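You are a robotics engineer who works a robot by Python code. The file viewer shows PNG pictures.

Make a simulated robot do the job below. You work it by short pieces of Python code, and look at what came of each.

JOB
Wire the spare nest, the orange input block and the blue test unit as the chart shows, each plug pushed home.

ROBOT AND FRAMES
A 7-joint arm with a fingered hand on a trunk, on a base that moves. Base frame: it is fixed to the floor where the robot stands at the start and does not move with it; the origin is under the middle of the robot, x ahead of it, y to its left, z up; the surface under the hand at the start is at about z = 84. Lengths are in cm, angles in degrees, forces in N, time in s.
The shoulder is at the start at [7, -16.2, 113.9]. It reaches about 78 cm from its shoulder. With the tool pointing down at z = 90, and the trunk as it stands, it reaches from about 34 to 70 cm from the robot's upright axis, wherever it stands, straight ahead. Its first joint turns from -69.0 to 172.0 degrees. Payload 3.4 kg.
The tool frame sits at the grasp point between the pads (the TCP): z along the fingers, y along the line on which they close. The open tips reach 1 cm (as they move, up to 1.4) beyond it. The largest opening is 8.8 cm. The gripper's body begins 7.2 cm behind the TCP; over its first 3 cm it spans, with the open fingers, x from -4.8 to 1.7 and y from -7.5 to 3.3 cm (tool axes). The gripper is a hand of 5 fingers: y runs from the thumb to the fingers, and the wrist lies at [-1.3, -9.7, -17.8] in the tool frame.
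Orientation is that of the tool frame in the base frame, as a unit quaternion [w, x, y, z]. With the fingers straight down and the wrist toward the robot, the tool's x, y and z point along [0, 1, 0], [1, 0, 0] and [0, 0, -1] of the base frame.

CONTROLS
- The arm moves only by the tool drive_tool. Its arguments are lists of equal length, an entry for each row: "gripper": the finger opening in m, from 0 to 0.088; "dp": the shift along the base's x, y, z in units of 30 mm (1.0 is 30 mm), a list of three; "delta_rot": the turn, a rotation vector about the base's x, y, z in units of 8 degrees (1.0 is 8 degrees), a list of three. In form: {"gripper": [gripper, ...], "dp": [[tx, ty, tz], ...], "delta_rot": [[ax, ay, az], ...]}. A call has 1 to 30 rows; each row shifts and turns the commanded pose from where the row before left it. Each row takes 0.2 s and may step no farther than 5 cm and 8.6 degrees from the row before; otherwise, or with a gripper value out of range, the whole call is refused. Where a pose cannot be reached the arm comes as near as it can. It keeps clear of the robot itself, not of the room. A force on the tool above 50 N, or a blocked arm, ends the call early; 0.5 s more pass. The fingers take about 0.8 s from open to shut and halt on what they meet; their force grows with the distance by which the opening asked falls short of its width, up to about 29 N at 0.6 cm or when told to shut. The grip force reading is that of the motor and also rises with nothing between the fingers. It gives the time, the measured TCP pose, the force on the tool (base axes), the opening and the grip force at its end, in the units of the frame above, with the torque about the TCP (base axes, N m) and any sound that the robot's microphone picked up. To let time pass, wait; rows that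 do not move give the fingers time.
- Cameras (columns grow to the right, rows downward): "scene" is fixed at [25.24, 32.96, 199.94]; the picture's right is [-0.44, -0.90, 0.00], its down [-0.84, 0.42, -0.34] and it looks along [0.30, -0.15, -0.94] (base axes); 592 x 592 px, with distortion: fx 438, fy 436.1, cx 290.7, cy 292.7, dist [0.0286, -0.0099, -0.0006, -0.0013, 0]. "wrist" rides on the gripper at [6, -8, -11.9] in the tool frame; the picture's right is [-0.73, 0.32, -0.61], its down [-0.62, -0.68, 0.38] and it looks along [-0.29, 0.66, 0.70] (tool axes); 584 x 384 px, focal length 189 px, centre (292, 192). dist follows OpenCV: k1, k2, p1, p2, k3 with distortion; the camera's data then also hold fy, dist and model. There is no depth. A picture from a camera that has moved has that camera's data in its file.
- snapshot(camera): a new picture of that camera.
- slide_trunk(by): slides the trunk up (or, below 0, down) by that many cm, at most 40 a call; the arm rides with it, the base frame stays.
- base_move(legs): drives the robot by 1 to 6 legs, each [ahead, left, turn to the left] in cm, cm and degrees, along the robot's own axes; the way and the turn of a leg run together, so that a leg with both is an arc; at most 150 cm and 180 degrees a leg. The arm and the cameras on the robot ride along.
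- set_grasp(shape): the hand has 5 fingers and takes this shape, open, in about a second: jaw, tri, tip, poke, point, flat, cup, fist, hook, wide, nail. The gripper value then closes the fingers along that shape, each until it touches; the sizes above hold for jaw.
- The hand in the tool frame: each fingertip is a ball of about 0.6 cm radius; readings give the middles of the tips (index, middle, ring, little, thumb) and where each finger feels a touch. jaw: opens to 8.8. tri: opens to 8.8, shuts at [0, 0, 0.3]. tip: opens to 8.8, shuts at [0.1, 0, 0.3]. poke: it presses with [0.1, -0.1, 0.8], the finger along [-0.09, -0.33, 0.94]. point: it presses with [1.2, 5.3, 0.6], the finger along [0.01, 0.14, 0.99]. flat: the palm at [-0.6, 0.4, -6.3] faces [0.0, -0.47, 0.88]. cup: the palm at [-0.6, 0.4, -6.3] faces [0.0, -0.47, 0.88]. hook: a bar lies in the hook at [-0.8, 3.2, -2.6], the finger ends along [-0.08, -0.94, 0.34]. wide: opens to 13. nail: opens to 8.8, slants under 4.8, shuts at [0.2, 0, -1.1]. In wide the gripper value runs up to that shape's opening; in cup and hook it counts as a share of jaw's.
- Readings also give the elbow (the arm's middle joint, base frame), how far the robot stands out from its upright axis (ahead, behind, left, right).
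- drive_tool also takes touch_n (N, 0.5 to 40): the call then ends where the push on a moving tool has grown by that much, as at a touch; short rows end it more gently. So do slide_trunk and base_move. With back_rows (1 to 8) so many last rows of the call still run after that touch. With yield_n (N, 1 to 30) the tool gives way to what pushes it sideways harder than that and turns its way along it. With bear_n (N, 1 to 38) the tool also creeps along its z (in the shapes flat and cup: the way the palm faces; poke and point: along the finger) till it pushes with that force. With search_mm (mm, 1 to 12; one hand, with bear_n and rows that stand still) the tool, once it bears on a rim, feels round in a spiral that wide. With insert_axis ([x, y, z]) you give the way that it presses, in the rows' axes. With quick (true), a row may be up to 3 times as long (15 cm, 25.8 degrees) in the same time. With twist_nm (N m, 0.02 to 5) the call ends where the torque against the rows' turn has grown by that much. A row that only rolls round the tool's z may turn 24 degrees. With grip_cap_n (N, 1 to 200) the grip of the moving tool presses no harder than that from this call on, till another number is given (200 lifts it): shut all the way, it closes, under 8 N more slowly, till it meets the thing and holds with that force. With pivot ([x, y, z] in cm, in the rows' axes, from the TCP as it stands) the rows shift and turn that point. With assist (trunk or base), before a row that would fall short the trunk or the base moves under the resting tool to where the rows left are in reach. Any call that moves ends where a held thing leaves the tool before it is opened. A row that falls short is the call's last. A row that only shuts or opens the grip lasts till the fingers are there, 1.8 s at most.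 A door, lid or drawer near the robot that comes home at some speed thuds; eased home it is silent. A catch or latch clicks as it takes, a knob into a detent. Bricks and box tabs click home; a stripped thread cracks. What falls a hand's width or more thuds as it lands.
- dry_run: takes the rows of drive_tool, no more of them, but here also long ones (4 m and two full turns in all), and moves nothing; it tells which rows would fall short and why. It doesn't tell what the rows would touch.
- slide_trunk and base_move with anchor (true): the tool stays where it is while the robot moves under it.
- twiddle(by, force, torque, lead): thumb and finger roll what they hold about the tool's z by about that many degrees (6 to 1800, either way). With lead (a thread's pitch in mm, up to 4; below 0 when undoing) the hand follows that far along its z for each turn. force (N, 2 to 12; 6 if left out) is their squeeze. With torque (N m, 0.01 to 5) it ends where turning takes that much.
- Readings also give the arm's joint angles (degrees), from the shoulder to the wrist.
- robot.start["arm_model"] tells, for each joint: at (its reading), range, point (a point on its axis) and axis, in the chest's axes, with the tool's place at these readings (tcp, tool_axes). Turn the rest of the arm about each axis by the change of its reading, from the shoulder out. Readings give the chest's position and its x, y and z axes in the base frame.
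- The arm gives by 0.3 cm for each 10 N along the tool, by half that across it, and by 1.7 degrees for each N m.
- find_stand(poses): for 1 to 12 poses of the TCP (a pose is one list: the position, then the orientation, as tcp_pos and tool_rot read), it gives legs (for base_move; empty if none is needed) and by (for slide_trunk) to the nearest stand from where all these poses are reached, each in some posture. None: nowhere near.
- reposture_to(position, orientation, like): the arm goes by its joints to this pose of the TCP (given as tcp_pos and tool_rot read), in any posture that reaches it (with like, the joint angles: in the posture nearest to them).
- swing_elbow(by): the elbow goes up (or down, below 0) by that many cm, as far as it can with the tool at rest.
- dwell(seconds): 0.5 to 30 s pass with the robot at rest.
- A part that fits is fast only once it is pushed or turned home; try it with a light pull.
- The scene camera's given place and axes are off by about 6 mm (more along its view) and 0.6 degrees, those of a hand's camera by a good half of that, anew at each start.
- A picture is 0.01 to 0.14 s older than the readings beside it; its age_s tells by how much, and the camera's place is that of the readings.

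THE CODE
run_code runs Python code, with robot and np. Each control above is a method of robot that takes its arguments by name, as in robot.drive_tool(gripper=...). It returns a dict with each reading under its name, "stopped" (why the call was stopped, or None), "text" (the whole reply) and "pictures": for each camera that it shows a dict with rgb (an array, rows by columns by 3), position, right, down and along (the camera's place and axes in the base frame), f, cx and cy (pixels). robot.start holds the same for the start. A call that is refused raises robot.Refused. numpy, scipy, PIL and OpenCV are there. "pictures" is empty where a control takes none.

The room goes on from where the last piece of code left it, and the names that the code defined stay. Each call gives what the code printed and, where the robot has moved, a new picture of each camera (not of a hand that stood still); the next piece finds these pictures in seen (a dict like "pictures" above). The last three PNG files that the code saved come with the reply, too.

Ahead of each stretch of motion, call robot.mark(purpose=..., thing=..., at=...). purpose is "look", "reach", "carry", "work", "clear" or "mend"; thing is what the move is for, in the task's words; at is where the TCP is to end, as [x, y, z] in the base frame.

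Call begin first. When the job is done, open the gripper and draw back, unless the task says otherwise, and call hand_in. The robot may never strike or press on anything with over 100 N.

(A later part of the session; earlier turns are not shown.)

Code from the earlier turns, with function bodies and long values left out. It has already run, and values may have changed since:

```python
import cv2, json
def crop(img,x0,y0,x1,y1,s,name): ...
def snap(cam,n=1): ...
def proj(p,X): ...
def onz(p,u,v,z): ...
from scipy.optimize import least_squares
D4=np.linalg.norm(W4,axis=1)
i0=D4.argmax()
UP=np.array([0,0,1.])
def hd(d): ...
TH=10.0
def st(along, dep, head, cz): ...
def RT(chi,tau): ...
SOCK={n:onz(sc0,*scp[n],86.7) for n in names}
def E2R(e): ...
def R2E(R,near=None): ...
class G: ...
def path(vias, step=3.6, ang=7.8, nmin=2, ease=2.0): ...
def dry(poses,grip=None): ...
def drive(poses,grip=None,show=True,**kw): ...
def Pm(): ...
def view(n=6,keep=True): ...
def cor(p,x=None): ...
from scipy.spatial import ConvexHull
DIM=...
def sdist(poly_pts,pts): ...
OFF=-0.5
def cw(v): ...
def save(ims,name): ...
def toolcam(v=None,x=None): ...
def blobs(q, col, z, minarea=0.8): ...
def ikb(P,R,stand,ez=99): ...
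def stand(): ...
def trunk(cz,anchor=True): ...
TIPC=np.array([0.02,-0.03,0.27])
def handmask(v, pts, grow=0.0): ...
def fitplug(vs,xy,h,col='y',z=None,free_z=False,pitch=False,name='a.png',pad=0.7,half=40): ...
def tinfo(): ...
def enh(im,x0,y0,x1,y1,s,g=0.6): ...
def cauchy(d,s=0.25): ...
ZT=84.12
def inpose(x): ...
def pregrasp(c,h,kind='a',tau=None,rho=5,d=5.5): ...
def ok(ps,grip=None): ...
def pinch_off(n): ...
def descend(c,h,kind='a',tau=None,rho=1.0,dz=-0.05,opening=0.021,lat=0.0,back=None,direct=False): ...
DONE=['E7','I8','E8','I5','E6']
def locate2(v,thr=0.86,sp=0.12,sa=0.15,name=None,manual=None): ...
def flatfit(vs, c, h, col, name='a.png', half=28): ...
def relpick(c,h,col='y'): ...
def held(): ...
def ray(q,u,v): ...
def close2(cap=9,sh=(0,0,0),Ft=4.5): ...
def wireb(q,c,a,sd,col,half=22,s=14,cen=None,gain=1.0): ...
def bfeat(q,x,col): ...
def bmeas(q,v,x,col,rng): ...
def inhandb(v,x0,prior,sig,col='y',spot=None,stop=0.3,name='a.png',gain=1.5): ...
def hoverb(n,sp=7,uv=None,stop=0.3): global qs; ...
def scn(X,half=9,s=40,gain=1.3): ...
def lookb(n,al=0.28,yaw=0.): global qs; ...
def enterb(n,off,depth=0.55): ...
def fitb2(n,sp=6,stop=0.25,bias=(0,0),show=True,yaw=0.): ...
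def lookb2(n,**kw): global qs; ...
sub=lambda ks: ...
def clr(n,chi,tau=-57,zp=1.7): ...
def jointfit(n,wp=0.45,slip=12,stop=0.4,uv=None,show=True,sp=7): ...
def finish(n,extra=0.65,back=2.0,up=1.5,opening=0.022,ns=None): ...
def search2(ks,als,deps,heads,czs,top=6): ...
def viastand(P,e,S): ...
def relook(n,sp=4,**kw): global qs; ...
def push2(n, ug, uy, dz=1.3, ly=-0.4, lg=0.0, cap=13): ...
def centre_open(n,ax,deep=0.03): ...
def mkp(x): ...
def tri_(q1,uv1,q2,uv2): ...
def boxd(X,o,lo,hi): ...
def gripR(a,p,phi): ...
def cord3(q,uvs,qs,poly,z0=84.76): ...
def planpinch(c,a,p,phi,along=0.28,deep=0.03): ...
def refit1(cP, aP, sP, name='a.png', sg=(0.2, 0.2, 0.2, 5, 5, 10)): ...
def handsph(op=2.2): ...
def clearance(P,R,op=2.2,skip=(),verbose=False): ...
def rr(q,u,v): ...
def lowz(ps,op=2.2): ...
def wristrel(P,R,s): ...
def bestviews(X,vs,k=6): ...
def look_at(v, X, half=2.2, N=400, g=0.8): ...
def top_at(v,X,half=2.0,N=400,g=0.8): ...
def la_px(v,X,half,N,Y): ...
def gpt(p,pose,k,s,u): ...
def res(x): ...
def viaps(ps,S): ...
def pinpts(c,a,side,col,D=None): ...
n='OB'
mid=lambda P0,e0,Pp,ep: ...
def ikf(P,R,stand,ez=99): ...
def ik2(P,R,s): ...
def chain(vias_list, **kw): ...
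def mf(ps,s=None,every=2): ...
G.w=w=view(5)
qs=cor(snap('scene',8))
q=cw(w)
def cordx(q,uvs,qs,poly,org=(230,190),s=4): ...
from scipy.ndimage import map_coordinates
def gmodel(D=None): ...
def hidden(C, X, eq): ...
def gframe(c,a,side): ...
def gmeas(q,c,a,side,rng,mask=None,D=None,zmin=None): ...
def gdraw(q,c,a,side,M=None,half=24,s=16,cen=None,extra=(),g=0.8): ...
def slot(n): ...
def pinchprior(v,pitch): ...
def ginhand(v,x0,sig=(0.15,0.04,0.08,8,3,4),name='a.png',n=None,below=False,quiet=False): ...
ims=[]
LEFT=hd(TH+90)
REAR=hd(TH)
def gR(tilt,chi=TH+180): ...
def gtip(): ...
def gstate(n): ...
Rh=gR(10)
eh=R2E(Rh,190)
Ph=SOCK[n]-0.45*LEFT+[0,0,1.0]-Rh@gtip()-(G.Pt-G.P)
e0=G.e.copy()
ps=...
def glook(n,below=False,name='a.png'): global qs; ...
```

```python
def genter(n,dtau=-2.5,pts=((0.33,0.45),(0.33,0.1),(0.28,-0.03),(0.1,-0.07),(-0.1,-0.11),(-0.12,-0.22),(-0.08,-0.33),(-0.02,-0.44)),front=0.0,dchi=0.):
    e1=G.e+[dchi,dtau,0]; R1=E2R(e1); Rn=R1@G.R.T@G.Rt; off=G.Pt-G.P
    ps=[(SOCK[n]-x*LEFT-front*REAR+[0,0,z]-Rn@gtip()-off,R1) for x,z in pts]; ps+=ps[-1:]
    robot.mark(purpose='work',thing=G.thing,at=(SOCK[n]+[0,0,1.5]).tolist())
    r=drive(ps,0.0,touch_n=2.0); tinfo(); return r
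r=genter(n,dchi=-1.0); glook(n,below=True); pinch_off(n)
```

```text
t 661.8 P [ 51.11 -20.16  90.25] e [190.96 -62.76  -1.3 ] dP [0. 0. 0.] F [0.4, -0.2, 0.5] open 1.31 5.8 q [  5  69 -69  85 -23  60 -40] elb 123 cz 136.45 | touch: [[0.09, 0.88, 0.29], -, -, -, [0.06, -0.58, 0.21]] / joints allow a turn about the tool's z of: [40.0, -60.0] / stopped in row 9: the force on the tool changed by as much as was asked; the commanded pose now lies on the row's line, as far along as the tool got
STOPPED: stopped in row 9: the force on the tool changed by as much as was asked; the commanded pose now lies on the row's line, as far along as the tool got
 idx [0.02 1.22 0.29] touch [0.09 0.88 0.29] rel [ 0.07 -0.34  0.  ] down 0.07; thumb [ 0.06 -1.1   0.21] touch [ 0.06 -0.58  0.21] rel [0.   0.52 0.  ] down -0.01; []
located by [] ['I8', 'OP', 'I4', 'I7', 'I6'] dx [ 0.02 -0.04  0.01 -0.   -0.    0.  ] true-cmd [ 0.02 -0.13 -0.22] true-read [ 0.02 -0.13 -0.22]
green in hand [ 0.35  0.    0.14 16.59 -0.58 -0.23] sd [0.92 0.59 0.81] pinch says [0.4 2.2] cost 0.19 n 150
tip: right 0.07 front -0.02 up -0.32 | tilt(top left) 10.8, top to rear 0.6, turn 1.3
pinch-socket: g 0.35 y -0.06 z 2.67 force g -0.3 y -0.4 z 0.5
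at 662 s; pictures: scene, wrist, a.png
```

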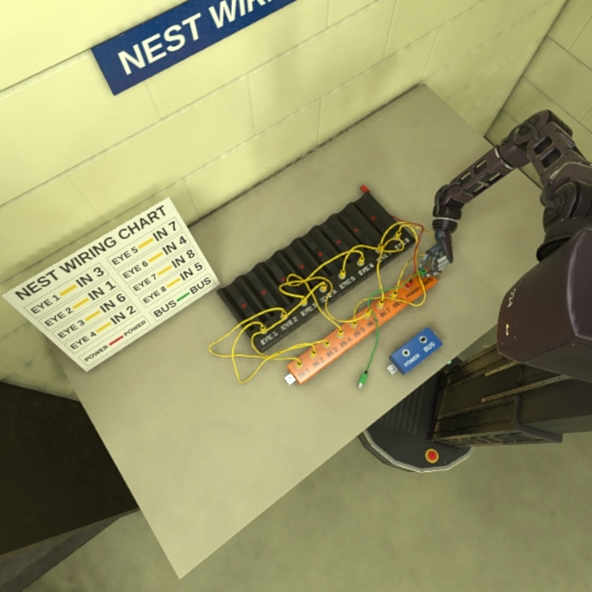

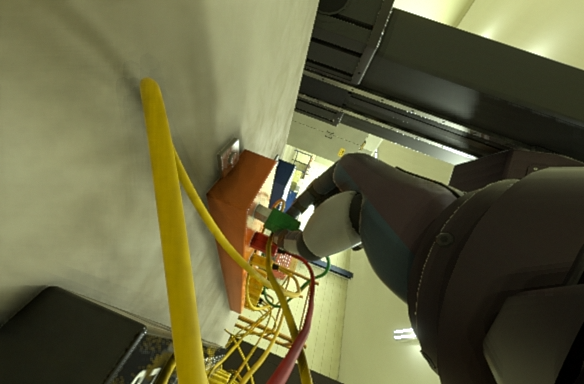

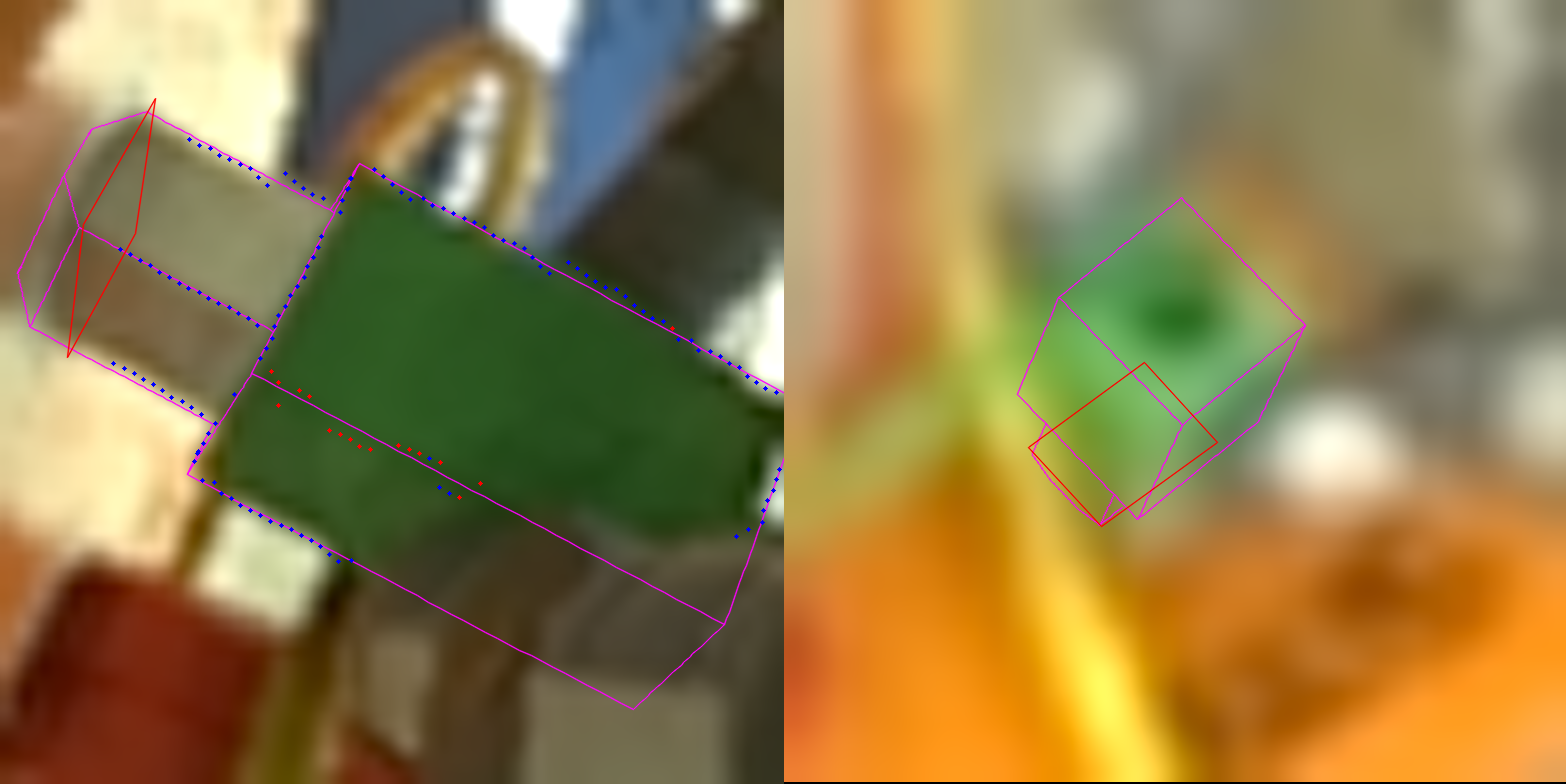

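```python
def gpivot(n,down=0.5,extra=0.05):
    cp=G.Pt+G.Rt@(G.c-G.a*G.x[0])-SOCK[n]; print('axis at pinch: right %.2f front %.2f'%(-cp@LEFT,-cp@REAR)); P1=G.P.copy(); sh=-cp*[1,1,0]-extra*LEFT
    r=drive([(P1+sh*k-[0,0,z*down],G.R) for k,z in((0.12,0.08),(0.38,0.2),(0.68,0.38),(0.9,0.6),(1,0.85),(1,1),(1,1))],0.0); tinfo()
    a=G.Rt.T@(-UP); G.x=G.x.copy(); G.x[3]=np.degrees(np.arctan2(a[2],a[0]))-2; glook(n,below=True); pinch_off(n); return r
r=gpivot(n)
```

```text
axis at pinch: right -0.49 front -0.05
t 663.6 P [ 51.15 -20.74  89.8 ] e [190.94 -62.89  -1.4 ] dP [-0.   -0.04  0.05] F [-1.2, 0.1, 4.7] open 1.21 10.1 q [  4  68 -69  83 -22  60 -41] elb 123 cz 136.4 | touch: [[0.12, 0.89, 0.33], -, -, -, [-0.13, -0.58, 0.14]] / joints allow a turn about the tool's z of: [30.0, -60.0]
 idx [0.12 1.21 0.3 ] touch [0.12 0.89 0.33] rel [ 0.   -0.32  0.03] down 0.02; thumb [-0.11 -0.98  0.23] touch [-0.13 -0.58  0.14] rel [-0.02  0.4  -0.09] down -0.07; []
located by [] ['I8', 'OP', 'I4', 'I7', 'I6'] dx [ 0.02 -0.04  0.04  0.05  0.02 -0.  ] true-cmd [-0.22  0.01  0.1 ] true-read [-0.22  0.05  0.05]
green in hand [ 0.22 -0.    0.08 26.12 -5.44 -2.49] sd [1.16 0.79 0.71] pinch says [-6.2 -1. ] cost 0.18 n 137
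tip: right -0.05 front 0.07 up -0.37 | tilt(top left) 1.0, top to rear -3.9, turn 3.5
pinch-socket: g 0.03 y 0.26 z 2.51 force g 0.3 y 1.2 z 4.7
at 664 s; pictures: scene, wrist, a.png
```

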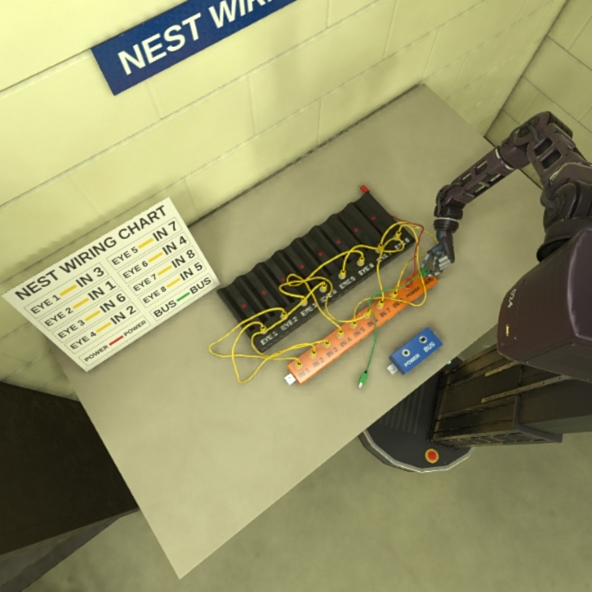

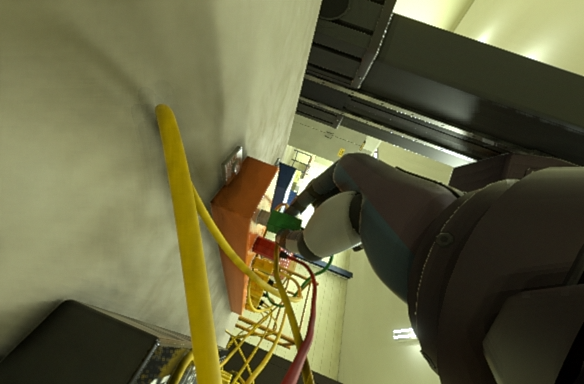

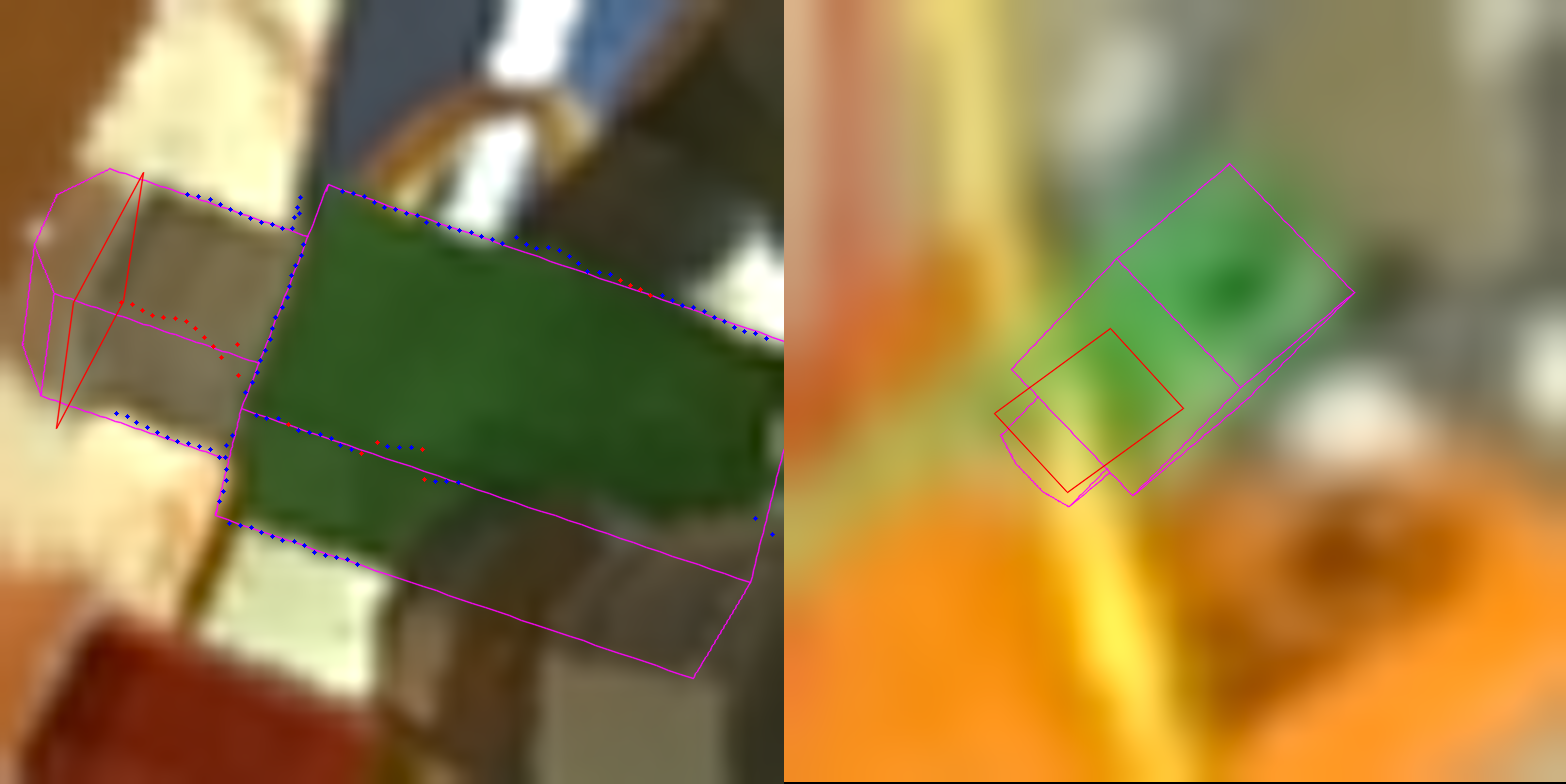

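```python
r=push2(n,0.0,-0.2,dz=1.55,ly=-0.4,lg=0.0,cap=13); print(G.snap); glook(n,below=True)
```

```text
t 665.6 P [ 51.49 -20.71  88.56] e [191.   -63.02  -1.64] dP [-0.25 -0.12  0.36] F [-3.7, -2.7, 13.1] open 1.08 12.5 q [  5  65 -69  78 -23  64 -42] elb 121 cz 136.31 | touch: [[0.0, 1.09, 0.36], -, -, -, [-0.39, -0.4, 0.11]] / joints allow a turn about the tool's z of: [30.0, -60.0] / heard: snap
 idx [-0.05  1.42  0.33] touch [0.   1.09 0.36] rel [ 0.05 -0.33  0.03] down 0.07; thumb [-0.34 -0.71  0.07] touch [-0.39 -0.4   0.11] rel [-0.05  0.31  0.04] down -0.04; []
pinch-socket: g 0.02 y 0.16 z 1.49 force g -1.9 y 4.1 z 13.1
True
located by [] ['OP', 'I4', 'I6'] dx [ 0.02 -0.06  0.05  0.09  0.03 -0.01] true-cmd [-0.4  -0.22  0.27] true-read [-0.15 -0.1  -0.09]
green in hand [ 0.22 -0.02  0.18 13.66 -9.39  1.48] sd [3.65 2.18 1.02] pinch says [-9.2  4.7] cost 0.22 n 52
tip: right 0.62 front -0.29 up -1.48 | tilt(top left) 13.0, top to rear -7.9, turn 1.7
at 666 s; pictures: scene, wrist, a.png
```

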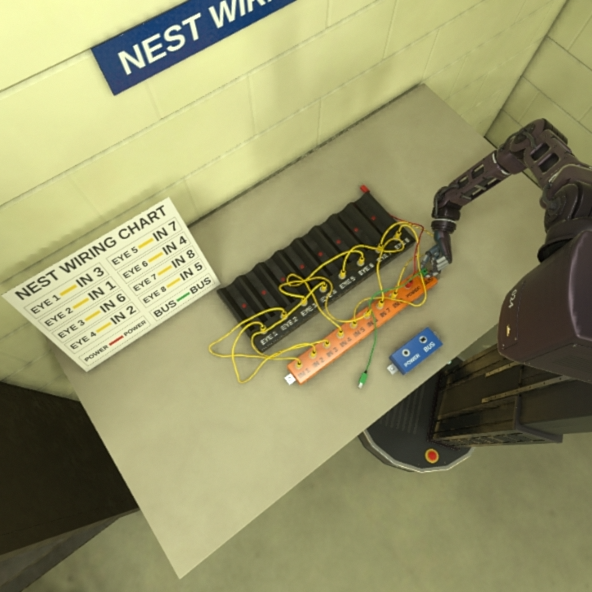

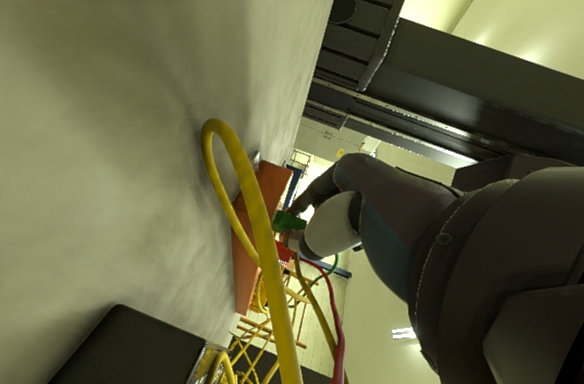

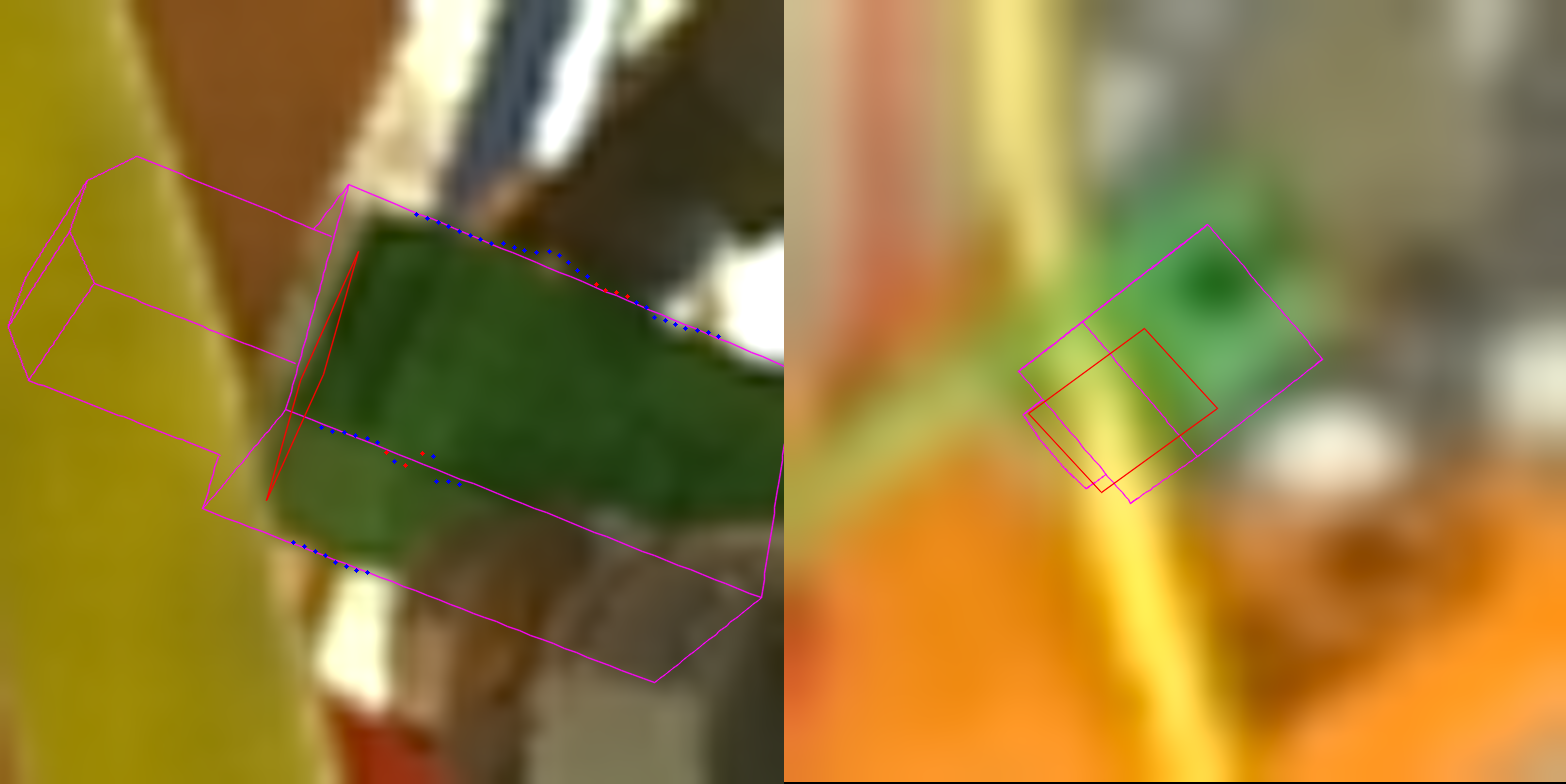

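```python
print(finish(n,extra=0.65,back=2.2,up=2.2,opening=0.023)); print(len(DONE))
qs=cor(snap('scene',8)); crop(qs['rgb'],230,170,490,460,4,'a.png')
for b in blobs(qs,'g',ZT+0.6): print(b)
```

```text
t 666.7 P [ 51.43 -20.53  88.93] e [190.89 -62.59  -1.36] dP [ 0.06  0.13 -0.28] F [-0.6, -0.7, -7.2] open 1.11 8.3 q [  4  67 -69  81 -23  61 -41] elb 122 cz 136.34 | mean force: [-1.24, -0.39, -6.4] / touch: [[-0.06, 1.01, 0.37], -, -, -, [-0.12, -0.48, 0.25]] / joints allow a turn about the tool's z of: [30.0, -60.0]
pinch-socket: g 0.05 y -0.02 z 1.55 force g -0.1 y 1.3 z -6.4
t 669.8 P [ 51.74 -22.65  92.35] e [190.92 -62.69  -1.24] dP [-0.03 -0.07 -0.07] F [0.4, 0.1, 0.6] open 1.96 0.1 q [  2  74 -68  88 -20  61 -42] elb 125 cz 136.36 | joints allow a turn about the tool's z of: [30.0, -60.0]
located by [] ['I8', 'I5', 'OP', 'I7', 'I6'] dx [ 0.01 -0.01  0.02  0.03  0.01 -0.  ] true-cmd [-0.04 -0.11 -0.1 ] true-read [-0.01 -0.04 -0.03]
True
18
(array([33.53,  7.89]), np.float64(127.96403909087572), np.float64(3.72))
at 670 s; pictures: scene, wrist, b.png, a.png
```

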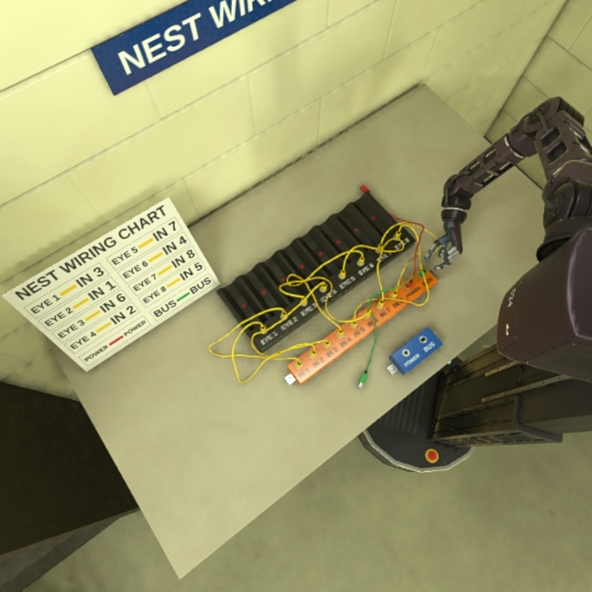

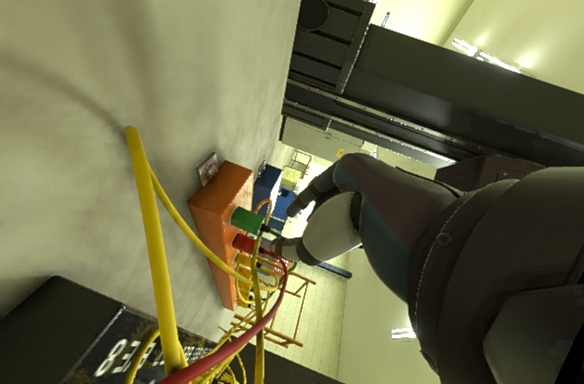

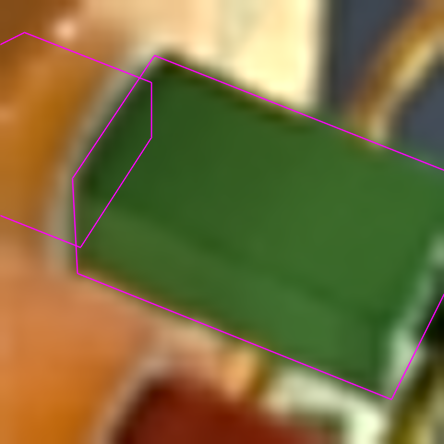

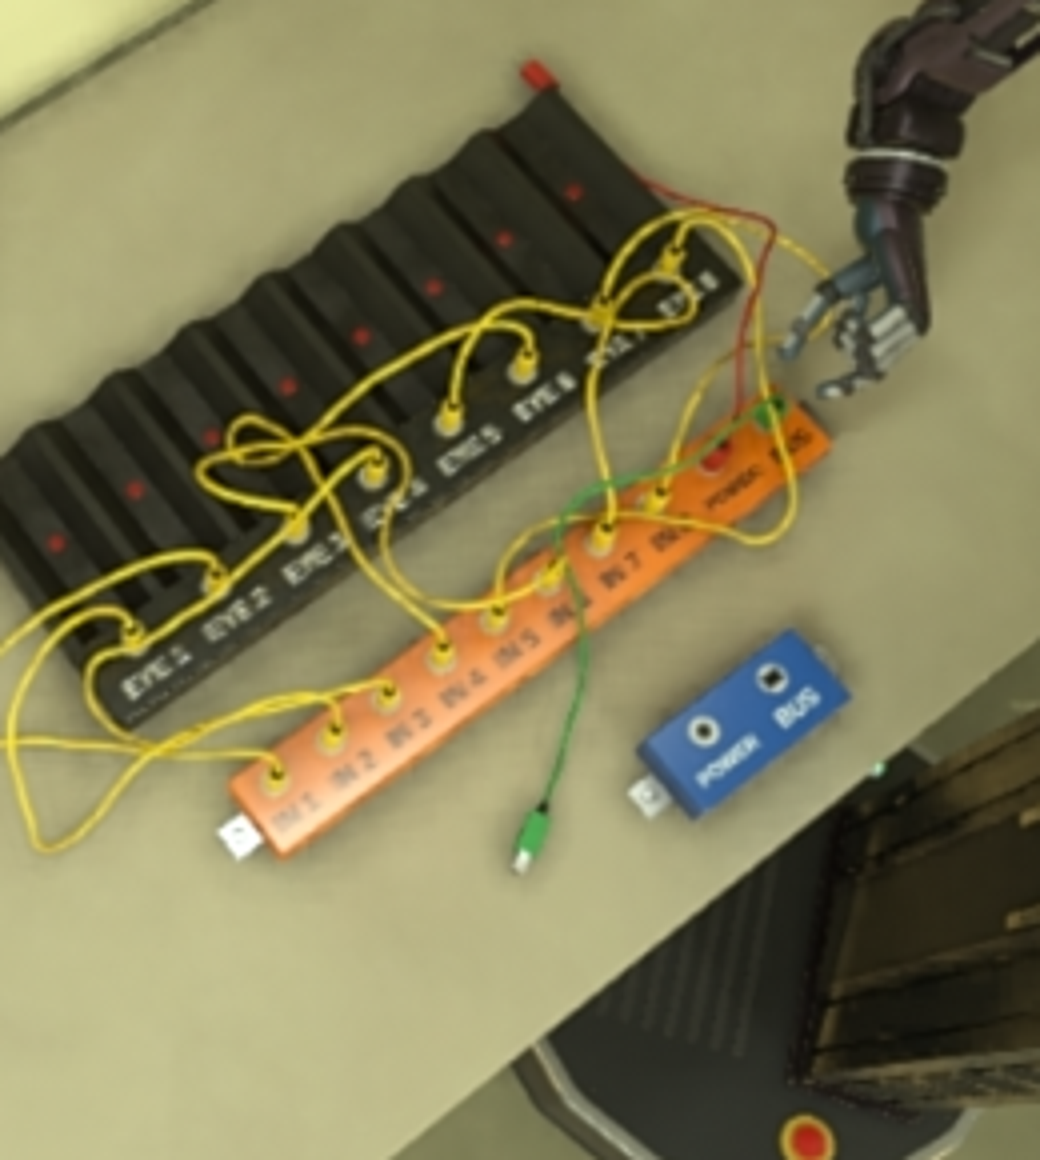

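```python
c,h=flatfit([qs],np.array([33.53,7.89,84.76]),130,'g',name='a.png',half=16)
G.col='g'; Pp,ep=pregrasp(c,h,'a',42,1.0,5.5); Pg=Pp+5.5*E2R(ep)[:,2]; P0=G.P.copy(); e0=G.e.copy(); print(Pp,ep,e0)
print([ (f.__name__,round(f(Pg,E2R(ep),stand())[0])) for f in (ikb,ikf)], clearance(Pg,E2R(ep),2.2,verbose=True))
Hb=(SOCK['BB']+[0,0,4.2],np.array([190.,-58,0])); Ib=(SOCK['BB']+[0,0,1.0],np.array([190.,-58,0]))
for (k1,t1,k2,t2) in ((.3,.3,.7,.7),(.45,.15,.85,.55),(.15,.45,.55,.85)):
    v=[(P0+[-0.5,-0.8,5],e0+[-3,4,0]),(np.array([49,-15,101.]),e0+(ep-e0)*[k1,t1,t1]),(np.array([42,-2,99.]),e0+(ep-e0)*[k2,t2,t2]),(Pp,ep)]
    p1,p2=chain([v,[(Pg,ep)]]); print(len(p1),np.array([ik2(P,R,stand()) for P,R in p1[::2]]).round()); o=dry(p1+p2,0.022); print(o['text'].split('\nfingertips')[0][:300])
```

```text
flat plug [33.36  7.92 84.83] h 130.9 roll -6.5 cost 0.27
[36.14  4.87 89.03] [40.87 42.    1.  ] [190.96 -62.76  -1.3 ]
[('ikb', 44), ('ikf', 21)] [(0.46, 'table', 13), (1.89, 'block', 15), (2.01, 'blue', 22)]
27 [23. 34. 22. 11.  4. -0. -1.  1.  4.  7. 12. 19. 29. 36.]
would fall short: row 12, 13, 14 (row 12: joint 4 at its end (1 is at the shoulder); short by 1.6 cm and 8.0 degrees; another posture of the arm reaches the last pose; with assist the robot looks for a place from which the rows are in reach)
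28 [24. 34. 25. 16.  7.  0. -4. -4. -2. -0. -2.  8. 21. 33.]
would fall short: row 11, 12, 13, 14, 15, 16, 17, 18, 19, 20, 21, 22, 23 (row 11: joint 4 at its end (1 is at the shoulder); short by 1.2 cm and 7.0 degrees; another posture of the arm reaches the last pose; with assist the robot looks for a place from which the rows are in reach)
28 [23. 35. 21. 13. 11. 13. 17. 20. 22. 23. 23. 25. 29. 34.]
would fall short: row 23, 24, 25, 26, 27, 28, 29, 30 (row 23: the arm would meet the robot's body; short by 2.6 cm and 13.0 degrees; another posture of the arm reaches the last pose; with assist the robot looks for a place from which the rows are in reach)
at 670 s; pictures: scene, wrist, a.png
```

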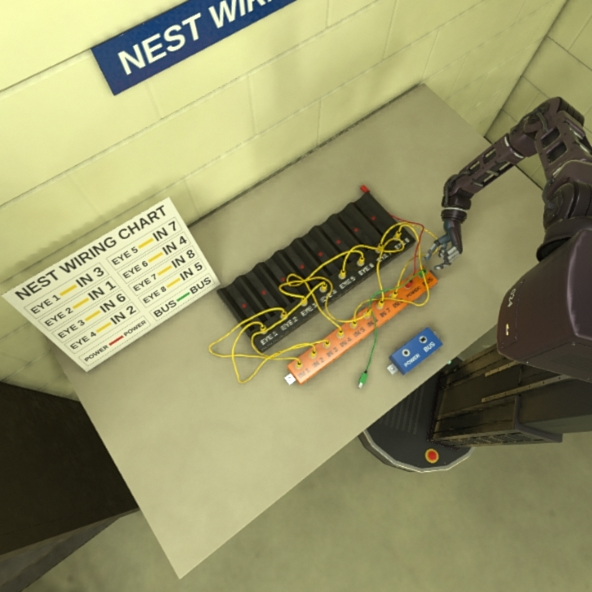

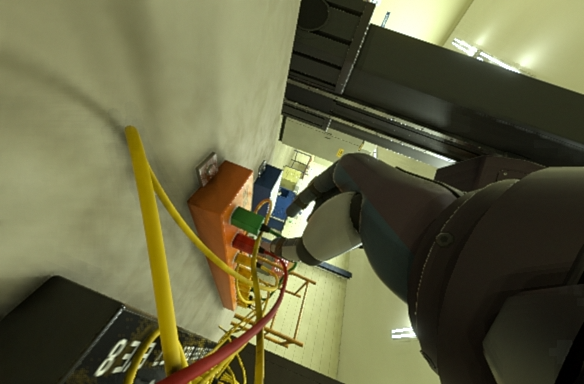

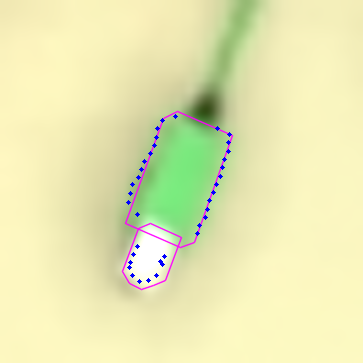

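```python
print(D4[i0],D4[-1]); s0=stand()
def trial(S,k=(.3,.35,.7,.75),show=True):
    # robot-frame rehearsal: reach to the green plug, pick, carry to BB
    V=lambda P,e:viastand(P,e,S)
    m0=(P0+[0,0,max(1,8-(S[3]-s0[3]))],e0+[-2,3,0])
    v=[m0,V((47,-12,101.),e0+(ep-e0)*[k[0],k[1],k[1]]),V((41,-1,98.5),e0+(ep-e0)*[k[2],k[3],k[3]]),V(Pp,ep)]
    eb=Hb[1]; v2=[V(Pg+[0,0,3],ep),V((36,5,94),ep+(eb-ep)*[.35,.15,.3]),V((37,-3,96),ep+(eb-ep)*[.8,.6,.8]),V(*Hb),V(*Ib)]
    p1,p2,p3=chain([v,[V(Pg,ep)],v2],step=7,ang=17,ease=0)
    o=dry(p1+p2+p3,0.022); print(np.round(S,1),len(p1),len(p2),len(p3),np.array([ik2(P,R,s0) for P,R in (p1+p2+p3)[::2]]).round(),'\n    ',o['text'].split('\nfingertips')[0][:170])
for S in ((s0[0],s0[1],s0[2],144),st(-20,12,47,141),st(-20,12,47,136.3),st(-15,16,50,136.3),st(-20,16,47,136.3),st(-15,12,50,141)):
    trial(S)
```

```text
57.284910421523726 20.786324162676216
[ 20.5 -20.8  47.1 144. ] 11 2 12 [41. 19. 15. 21. 32. 46. 39. 49. 47. 40. 31. 30. 53.] 
     every row is in reach
[ 15.2 -21.8  47.  141. ] 12 2 12 [35. 22. 17. 20. 26. 39. 48. 48. 46. 44. 35. 27. 36.] 
     every row is in reach
[ 15.2 -21.8  47.  136.3] 12 2 12 [26. 17.  9. 12. 17. 27. 44. 36. 36. 35. 26. 17. 25.] 
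     would fall short: row 9, 10, 11, 12, 13, 14, 15, 16 (row 9: joint 6, 7 at its end (1 is at the shoulder); short by 1.0 cm and 6.0 degrees; another posture of the arm reac
[ 10.3 -17.6  50.  136.3] 12 2 12 [26. 24. 15. 14. 17. 26. 41. 33. 33. 32. 24. 18. 30.] 
     would fall short: row 12, 13, 14, 15 (row 12: the arm would meet the robot's body; short by 3.0 cm and 10.0 degrees; another posture of the arm reaches the last pose; wit
[ 11.2 -22.5  47.  136.3] 12 2 12 [26. 22. 16. 18. 23. 32. 47. 40. 41. 41. 32. 23. 30.] 
     would fall short: row 12, 13, 14, 15, 16 (row 12: the arm would meet the robot's body; short by 3.8 cm and 14.0 degrees; another posture of the arm reaches the last pose;
[ 14.3 -16.9  50.  141. ] 12 2 12 [35. 24. 15. 15. 20. 33. 51. 42. 38. 36. 27. 22. 36.] 
     every row is in reach
at 670 s; pictures: scene, wrist
```

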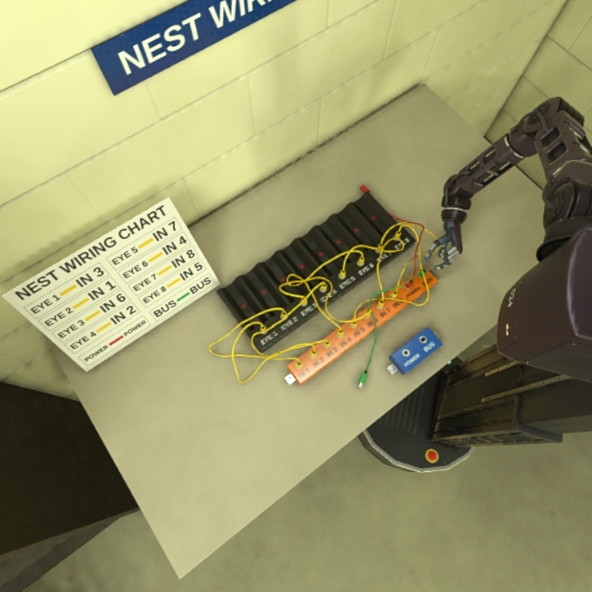

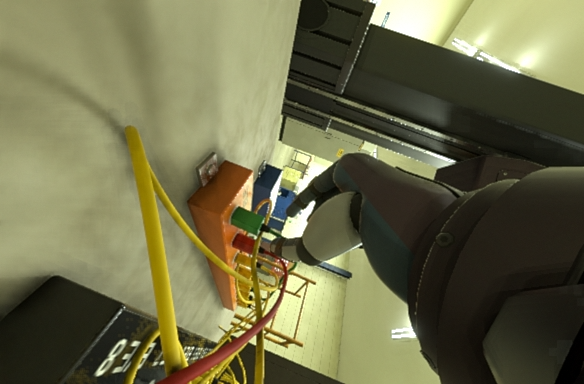

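```python
G.thing='green lead: plug for the blue BUS socket'; n='BB'
robot.mark(purpose='reach',thing=G.thing,at=[float(t) for t in c])
r=trunk(144,anchor=False)
P0=G.P.copy(); e0=G.e.copy()
ps=path([(np.array([47,-12,101.]),e0+(ep-e0)*[.3,.35,.35]),(np.array([41,-1,98.5]),e0+(ep-e0)*[.7,.75,.75]),(Pp,ep)])
print(lowz(ps)[::2].round())
p1,p2=chain([[(np.array([47,-12,101.]),e0+(ep-e0)*[.3,.35,.35]),(np.array([41,-1,98.5]),e0+(ep-e0)*[.7,.75,.75]),(Pp,ep)],[(Pg,ep)]])
if ok(p1+p2,0.022):
    r=drive(ps,0.022)
    w=view(5); G.w=w; locate2(w); c,h=fitplug([cw(w)],c,h,'g',name=None); o=flatfit([cw(w)],c,h,'g'); print(o)
```

```text
t 671.3 P [ 51.87 -22.63 100.  ] e [190.89 -62.59  -1.36] dP [0. 0. 0.] F [0.1, -0.3, -0.5] open 1.96 0.1 q [  2  74 -68  88 -20  61 -43] elb 133 cz 143.82 | 
None
[ 98. 100. 100. 100. 100. 100.  99.  99.  98.  97.  95.  92.  89.]
30 rows: every row is in reach
t 677.0 P [36.06  4.89 89.09] e [40.87 41.84  1.  ] dP [-0.08  0.02  0.06] F [0.7, -0.3, 0.2] open 1.97 0.2 q [ -7  20 -55  88 -38 -22 110] elb 114 cz 143.99 | joints allow a turn about the tool's z of: [80.0, -290.0]
located by [] ['E5', 'E3', 'E2', 'I1', 'E1', 'I3', 'E4', 'I2'] dx [-0.12 -0.01  0.02  0.   -0.13 -0.07] true-cmd [-0.08 -0.09  0.02] true-read [ 0.   -0.11 -0.05]
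plug [33.32  8.07 84.76] heading 128.3 pitch -0.0 rms 0.27
flat plug [33.35  7.95 84.8 ] h 128.4 roll 3.4 cost 0.16
(array([33.35,  7.95, 84.76]), np.float64(128.39991662894798))
at 677 s; pictures: scene, wrist, a.png
```

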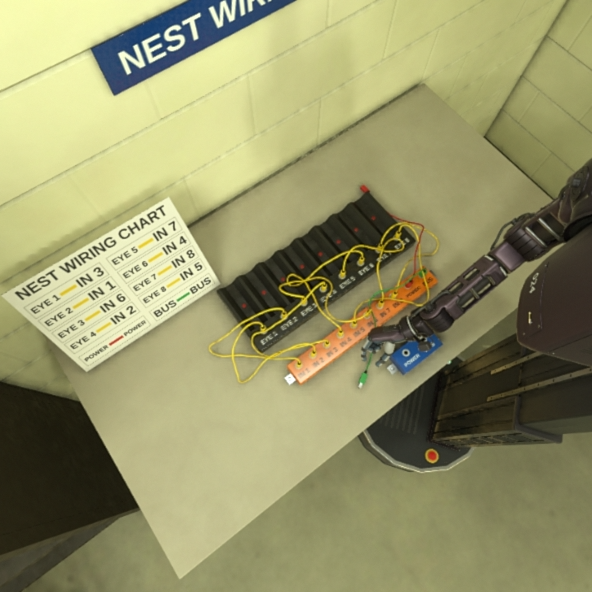

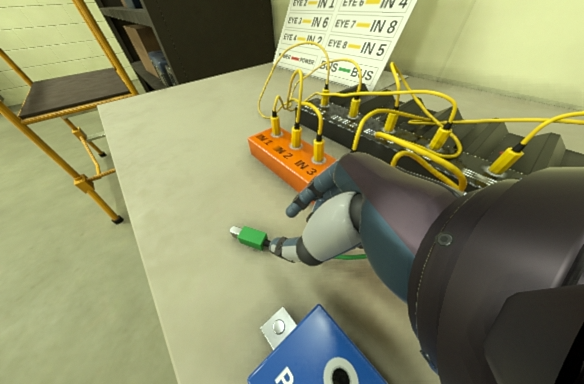

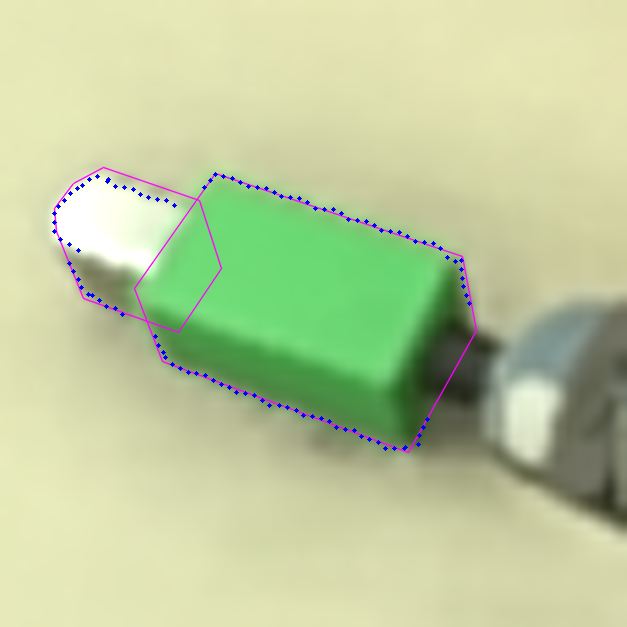

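```python
c,h=o; print(G.r['fingertips'],G.grip)
r=descend(c,h,'a',tau=42,rho=0.5,dz=-0.08,opening=0.022); rel=relpick(c,h,'g'); t=r.get('touch') or [None]*5
good=(not r['stopped']) and abs(rel[0]-0.3)<0.25 and abs(rel[1])<0.4 and r['wrist_force'][2]<10 and not any(t[i] is not None for i in(1,2,3)) and -0.3<rel[2]<0.3
if good: print(close2(Ft=3.5))
else: print('CHECK')
```

```text
[[0.01, 1.7, 0.42], [-0.71, -0.3, -4.03], [-2.12, -0.63, -4.66], [-3.07, -0.68, -5.15], [-0.09, -1.81, 0.24]] 0.022
target [33.65  7.62 84.86]
t 679.2 P [33.8   7.65 85.04] e [38.3  42.26  0.44] dP [ 0.07 -0.05  0.19] F [0.1, -0.9, 3.7] open 2.01 0.1 q [-10   4 -41  70 -57 -11 115] elb 113 cz 143.99 | touch: [[-0.41, 1.92, 1.01], -, -, -, [-0.39, -1.85, 0.96]] / joints allow a turn about the tool's z of: [70.0, -100.0]
 idx [0.03 1.78 0.37] touch [-0.41  1.92  1.01] rel [-0.44  0.14  0.64] down 0.77; thumb [ 0.06 -1.76  0.28] touch [-0.39 -1.85  0.96] rel [-0.45 -0.09  0.68] down 0.81; []
located by [] ['I5', 'I4', 'E3', 'E2', 'I1', 'E1', 'I3', 'E4', 'I2'] dx [ 0.09  0.08 -0.09 -0.04  0.01 -0.03] true-cmd [-0.13 -0.13  0.1 ] true-read [-0.2  -0.08 -0.09]
flat plug [33.29  7.86 84.77] h 130.0 roll 1.5 cost 0.09
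mid [33.45  7.78 84.74] plug rel: along 0.17 y -0.07 z 0.02
t 679.9 P [33.83  7.61 85.03] e [38.32 42.11  0.49] dP [ 0.1  -0.09  0.18] F [1.5, -0.2, 3.5] open 0.77 6.1 q [-11   4 -41  70 -57 -11 115] elb 113 cz 143.99 | mean force: [0.32, 0.1, 2.81] / touch: [[-0.12, 0.99, 0.69], -, -, -, [-0.14, -1.04, 0.44]] / joints allow a turn about the tool's z of: [70.0, -100.0]
 idx [0.16 1.12 0.41] touch [-0.12  0.99  0.69] rel [-0.28 -0.13  0.28] down 0.39; thumb [ 0.11 -1.3   0.27] touch [-0.14 -1.04  0.44] rel [-0.25  0.26  0.17] down 0.30; []
in hand [ 0.22 -0.    0.09 42.34 -2.87  3.59] sd [0.96 0.75] cost 0.17 n 58 tip [ 2.21 -0.2   2.36]
True
at 680 s; pictures: scene, wrist, a.png
```

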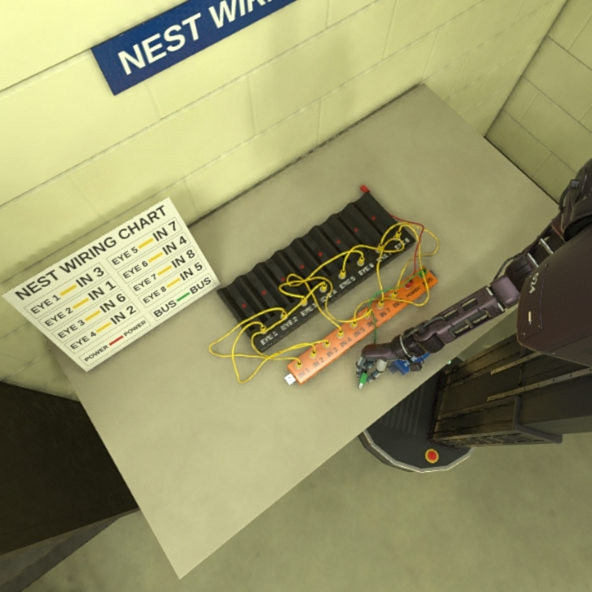

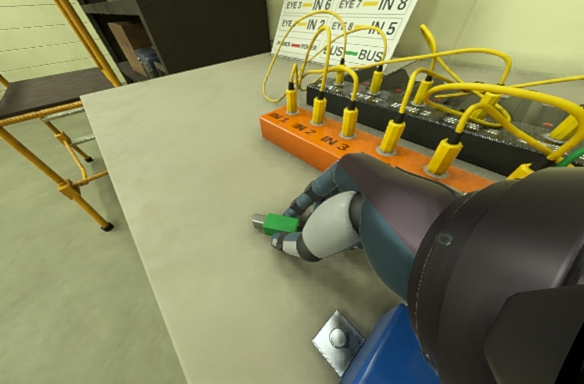

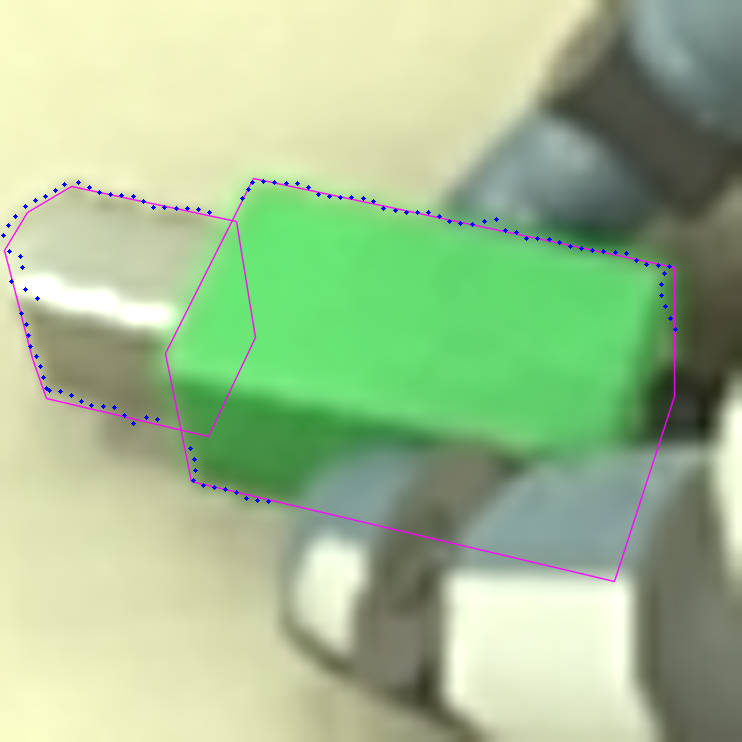

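```python
G.x,G.c,G.a,G.side,_=ginhand(G.w,G.x,sig=(0.15,0.04,0.08,1.5,3,4),name=None); G.x0=G.x.copy()
x_=G.x.copy(); x_[3]-=6; x_[4]=-1; x_[5]=2; keep=(G.c,G.a,G.side); G.c,G.a,G.side=inpose(x_)
Rh=gR(8); eh=R2E(Rh,190); Ph=SOCK[n]-0.4*LEFT+[0,0,1.3]-Rh@gtip()-(G.Pt-G.P)*[1,1,0]; G.c,G.a,G.side=keep; print(Ph,eh)
P1=G.P.copy(); e0=G.e.copy(); first=[(P1+[0,0,0.1],G.R),(P1+[0,0,0.28],G.R)]; G.P=first[-1][0]
ps=first+path([(P1+[0.4,-0.6,3.2],e0+[4,-2,0]),(np.array([35.5,4,92.5]),e0+(eh-e0)*[.35,.16,.3]),(np.array([36,-4,95]),e0+(eh-e0)*[.78,.62,.8]),(Ph+[0,0,1.6],e0+(eh-e0)*0.98),(Ph,eh)],step=2.5,ang=7.2); G.P=P1
print(len(ps),np.array([ik2(P,R,stand()) for P,R in ps[::3]]).round(),[clearance(P,R,1.4) for P,R in ps[::3]])
ok(ps,0)
```

```text
green in hand [ 0.21 -0.02  0.05 42.46 -2.97 -2.91] sd [0.62 0.43 0.45] pinch says [-3.1  1.6] cost 0.25 n 200
[ 35.15 -10.72  92.11] [191.84 -45.54  -1.27]
30 [38. 41. 51. 50. 48. 43. 37. 31. 29. 35.] [0.47, 2.76, 4.18, 4.87, 5.39, 5.76, 6.23, 6.49, 6.34, 5.51]
30 rows: every row is in reach
at 680 s; pictures: scene, wrist
```

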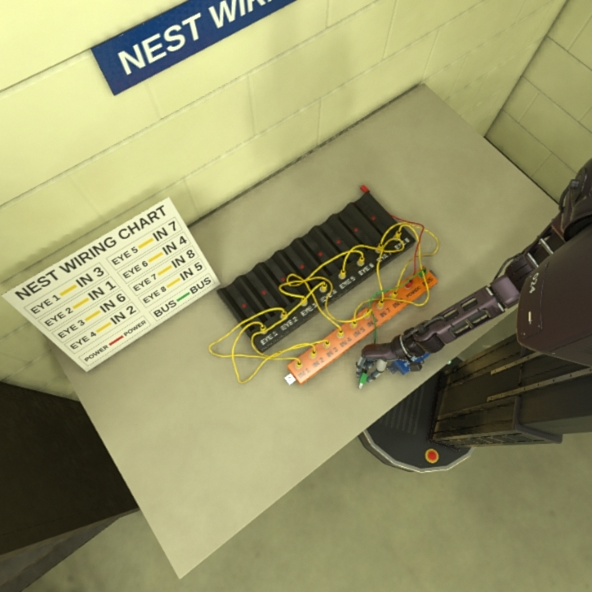

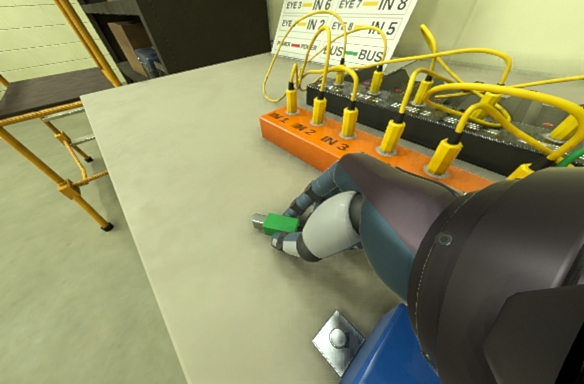

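```python
x_=G.x.copy(); x_[3]-=9; x_[4]=-1; x_[5]=1; keep=(G.c,G.a,G.side); G.c,G.a,G.side=inpose(x_)
Rh=gR(8); eh=R2E(Rh,190); Ph=SOCK[n]-0.4*LEFT+[0,0,1.3]-Rh@gtip(); G.c,G.a,G.side=keep; print(Ph,eh)
P1=G.P.copy(); e0=G.e.copy(); first=[(P1+[0,0,0.1],G.R),(P1+[0,0,0.28],G.R)]; G.P=first[-1][0]
ps=first+path([(P1+[0.4,-0.6,3.2],e0+[4,-2,0]),(np.array([35.5,4,92.5]),e0+(eh-e0)*[.35,.16,.3]),(np.array([36,-4,95]),e0+(eh-e0)*[.78,.62,.8]),(Ph+[0,0,1.6],e0+(eh-e0)*0.98),(Ph,eh)],step=2.5,ang=7.4); G.P=P1
if len(ps)<=30 and ok(ps,0):
    robot.mark(purpose='carry',thing=G.thing,at=Ph.tolist()); r=drive(ps,0.0,grip_cap_n=10); tinfo(); print(held())
    G.x=x_; glook(n)
else: print(len(ps))
```

```text
[ 35.02 -10.87  92.1 ] [190.85 -48.54  -1.13]
30 rows: every row is in reach
t 686.4 P [ 34.99 -10.9   92.12] e [190.67 -48.5   -1.16] dP [-0.03 -0.03  0.02] F [0.3, -0.2, -0.2] open 1.33 4.3 q [ 16  50 -90 101 -56  19   2] elb 123 cz 144.12 | touch: [[0.05, 0.77, 0.37], -, -, -, [-0.01, -0.8, 0.17]] / joints allow a turn about the tool's z of: [160.0, -10.0]
 idx [-0.05  1.07  0.36] touch [0.05 0.77 0.37] rel [ 0.1  -0.3   0.01] down 0.09; thumb [ 0.02 -1.25  0.23] touch [-0.01 -0.8   0.17] rel [-0.03  0.45 -0.06] down -0.07; []
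True
located by ['BP'] [] dx [ 0.    0.03 -0.01 -0.02  0.   -0.  ] true-cmd [-0.14 -0.    0.05] true-read [-0.1   0.03  0.03]
green in hand [ 0.3   0.01 -0.05 41.99 -0.43  0.13] sd [0.52 0.38 0.46] pinch says [-0.9  3.5] cost 0.21 n 211
tip: right -0.01 front 0.21 up 1.38 | tilt(top left) -0.5, top to rear 0.9, turn 0.5
at 686 s; pictures: scene, wrist, a.png
```

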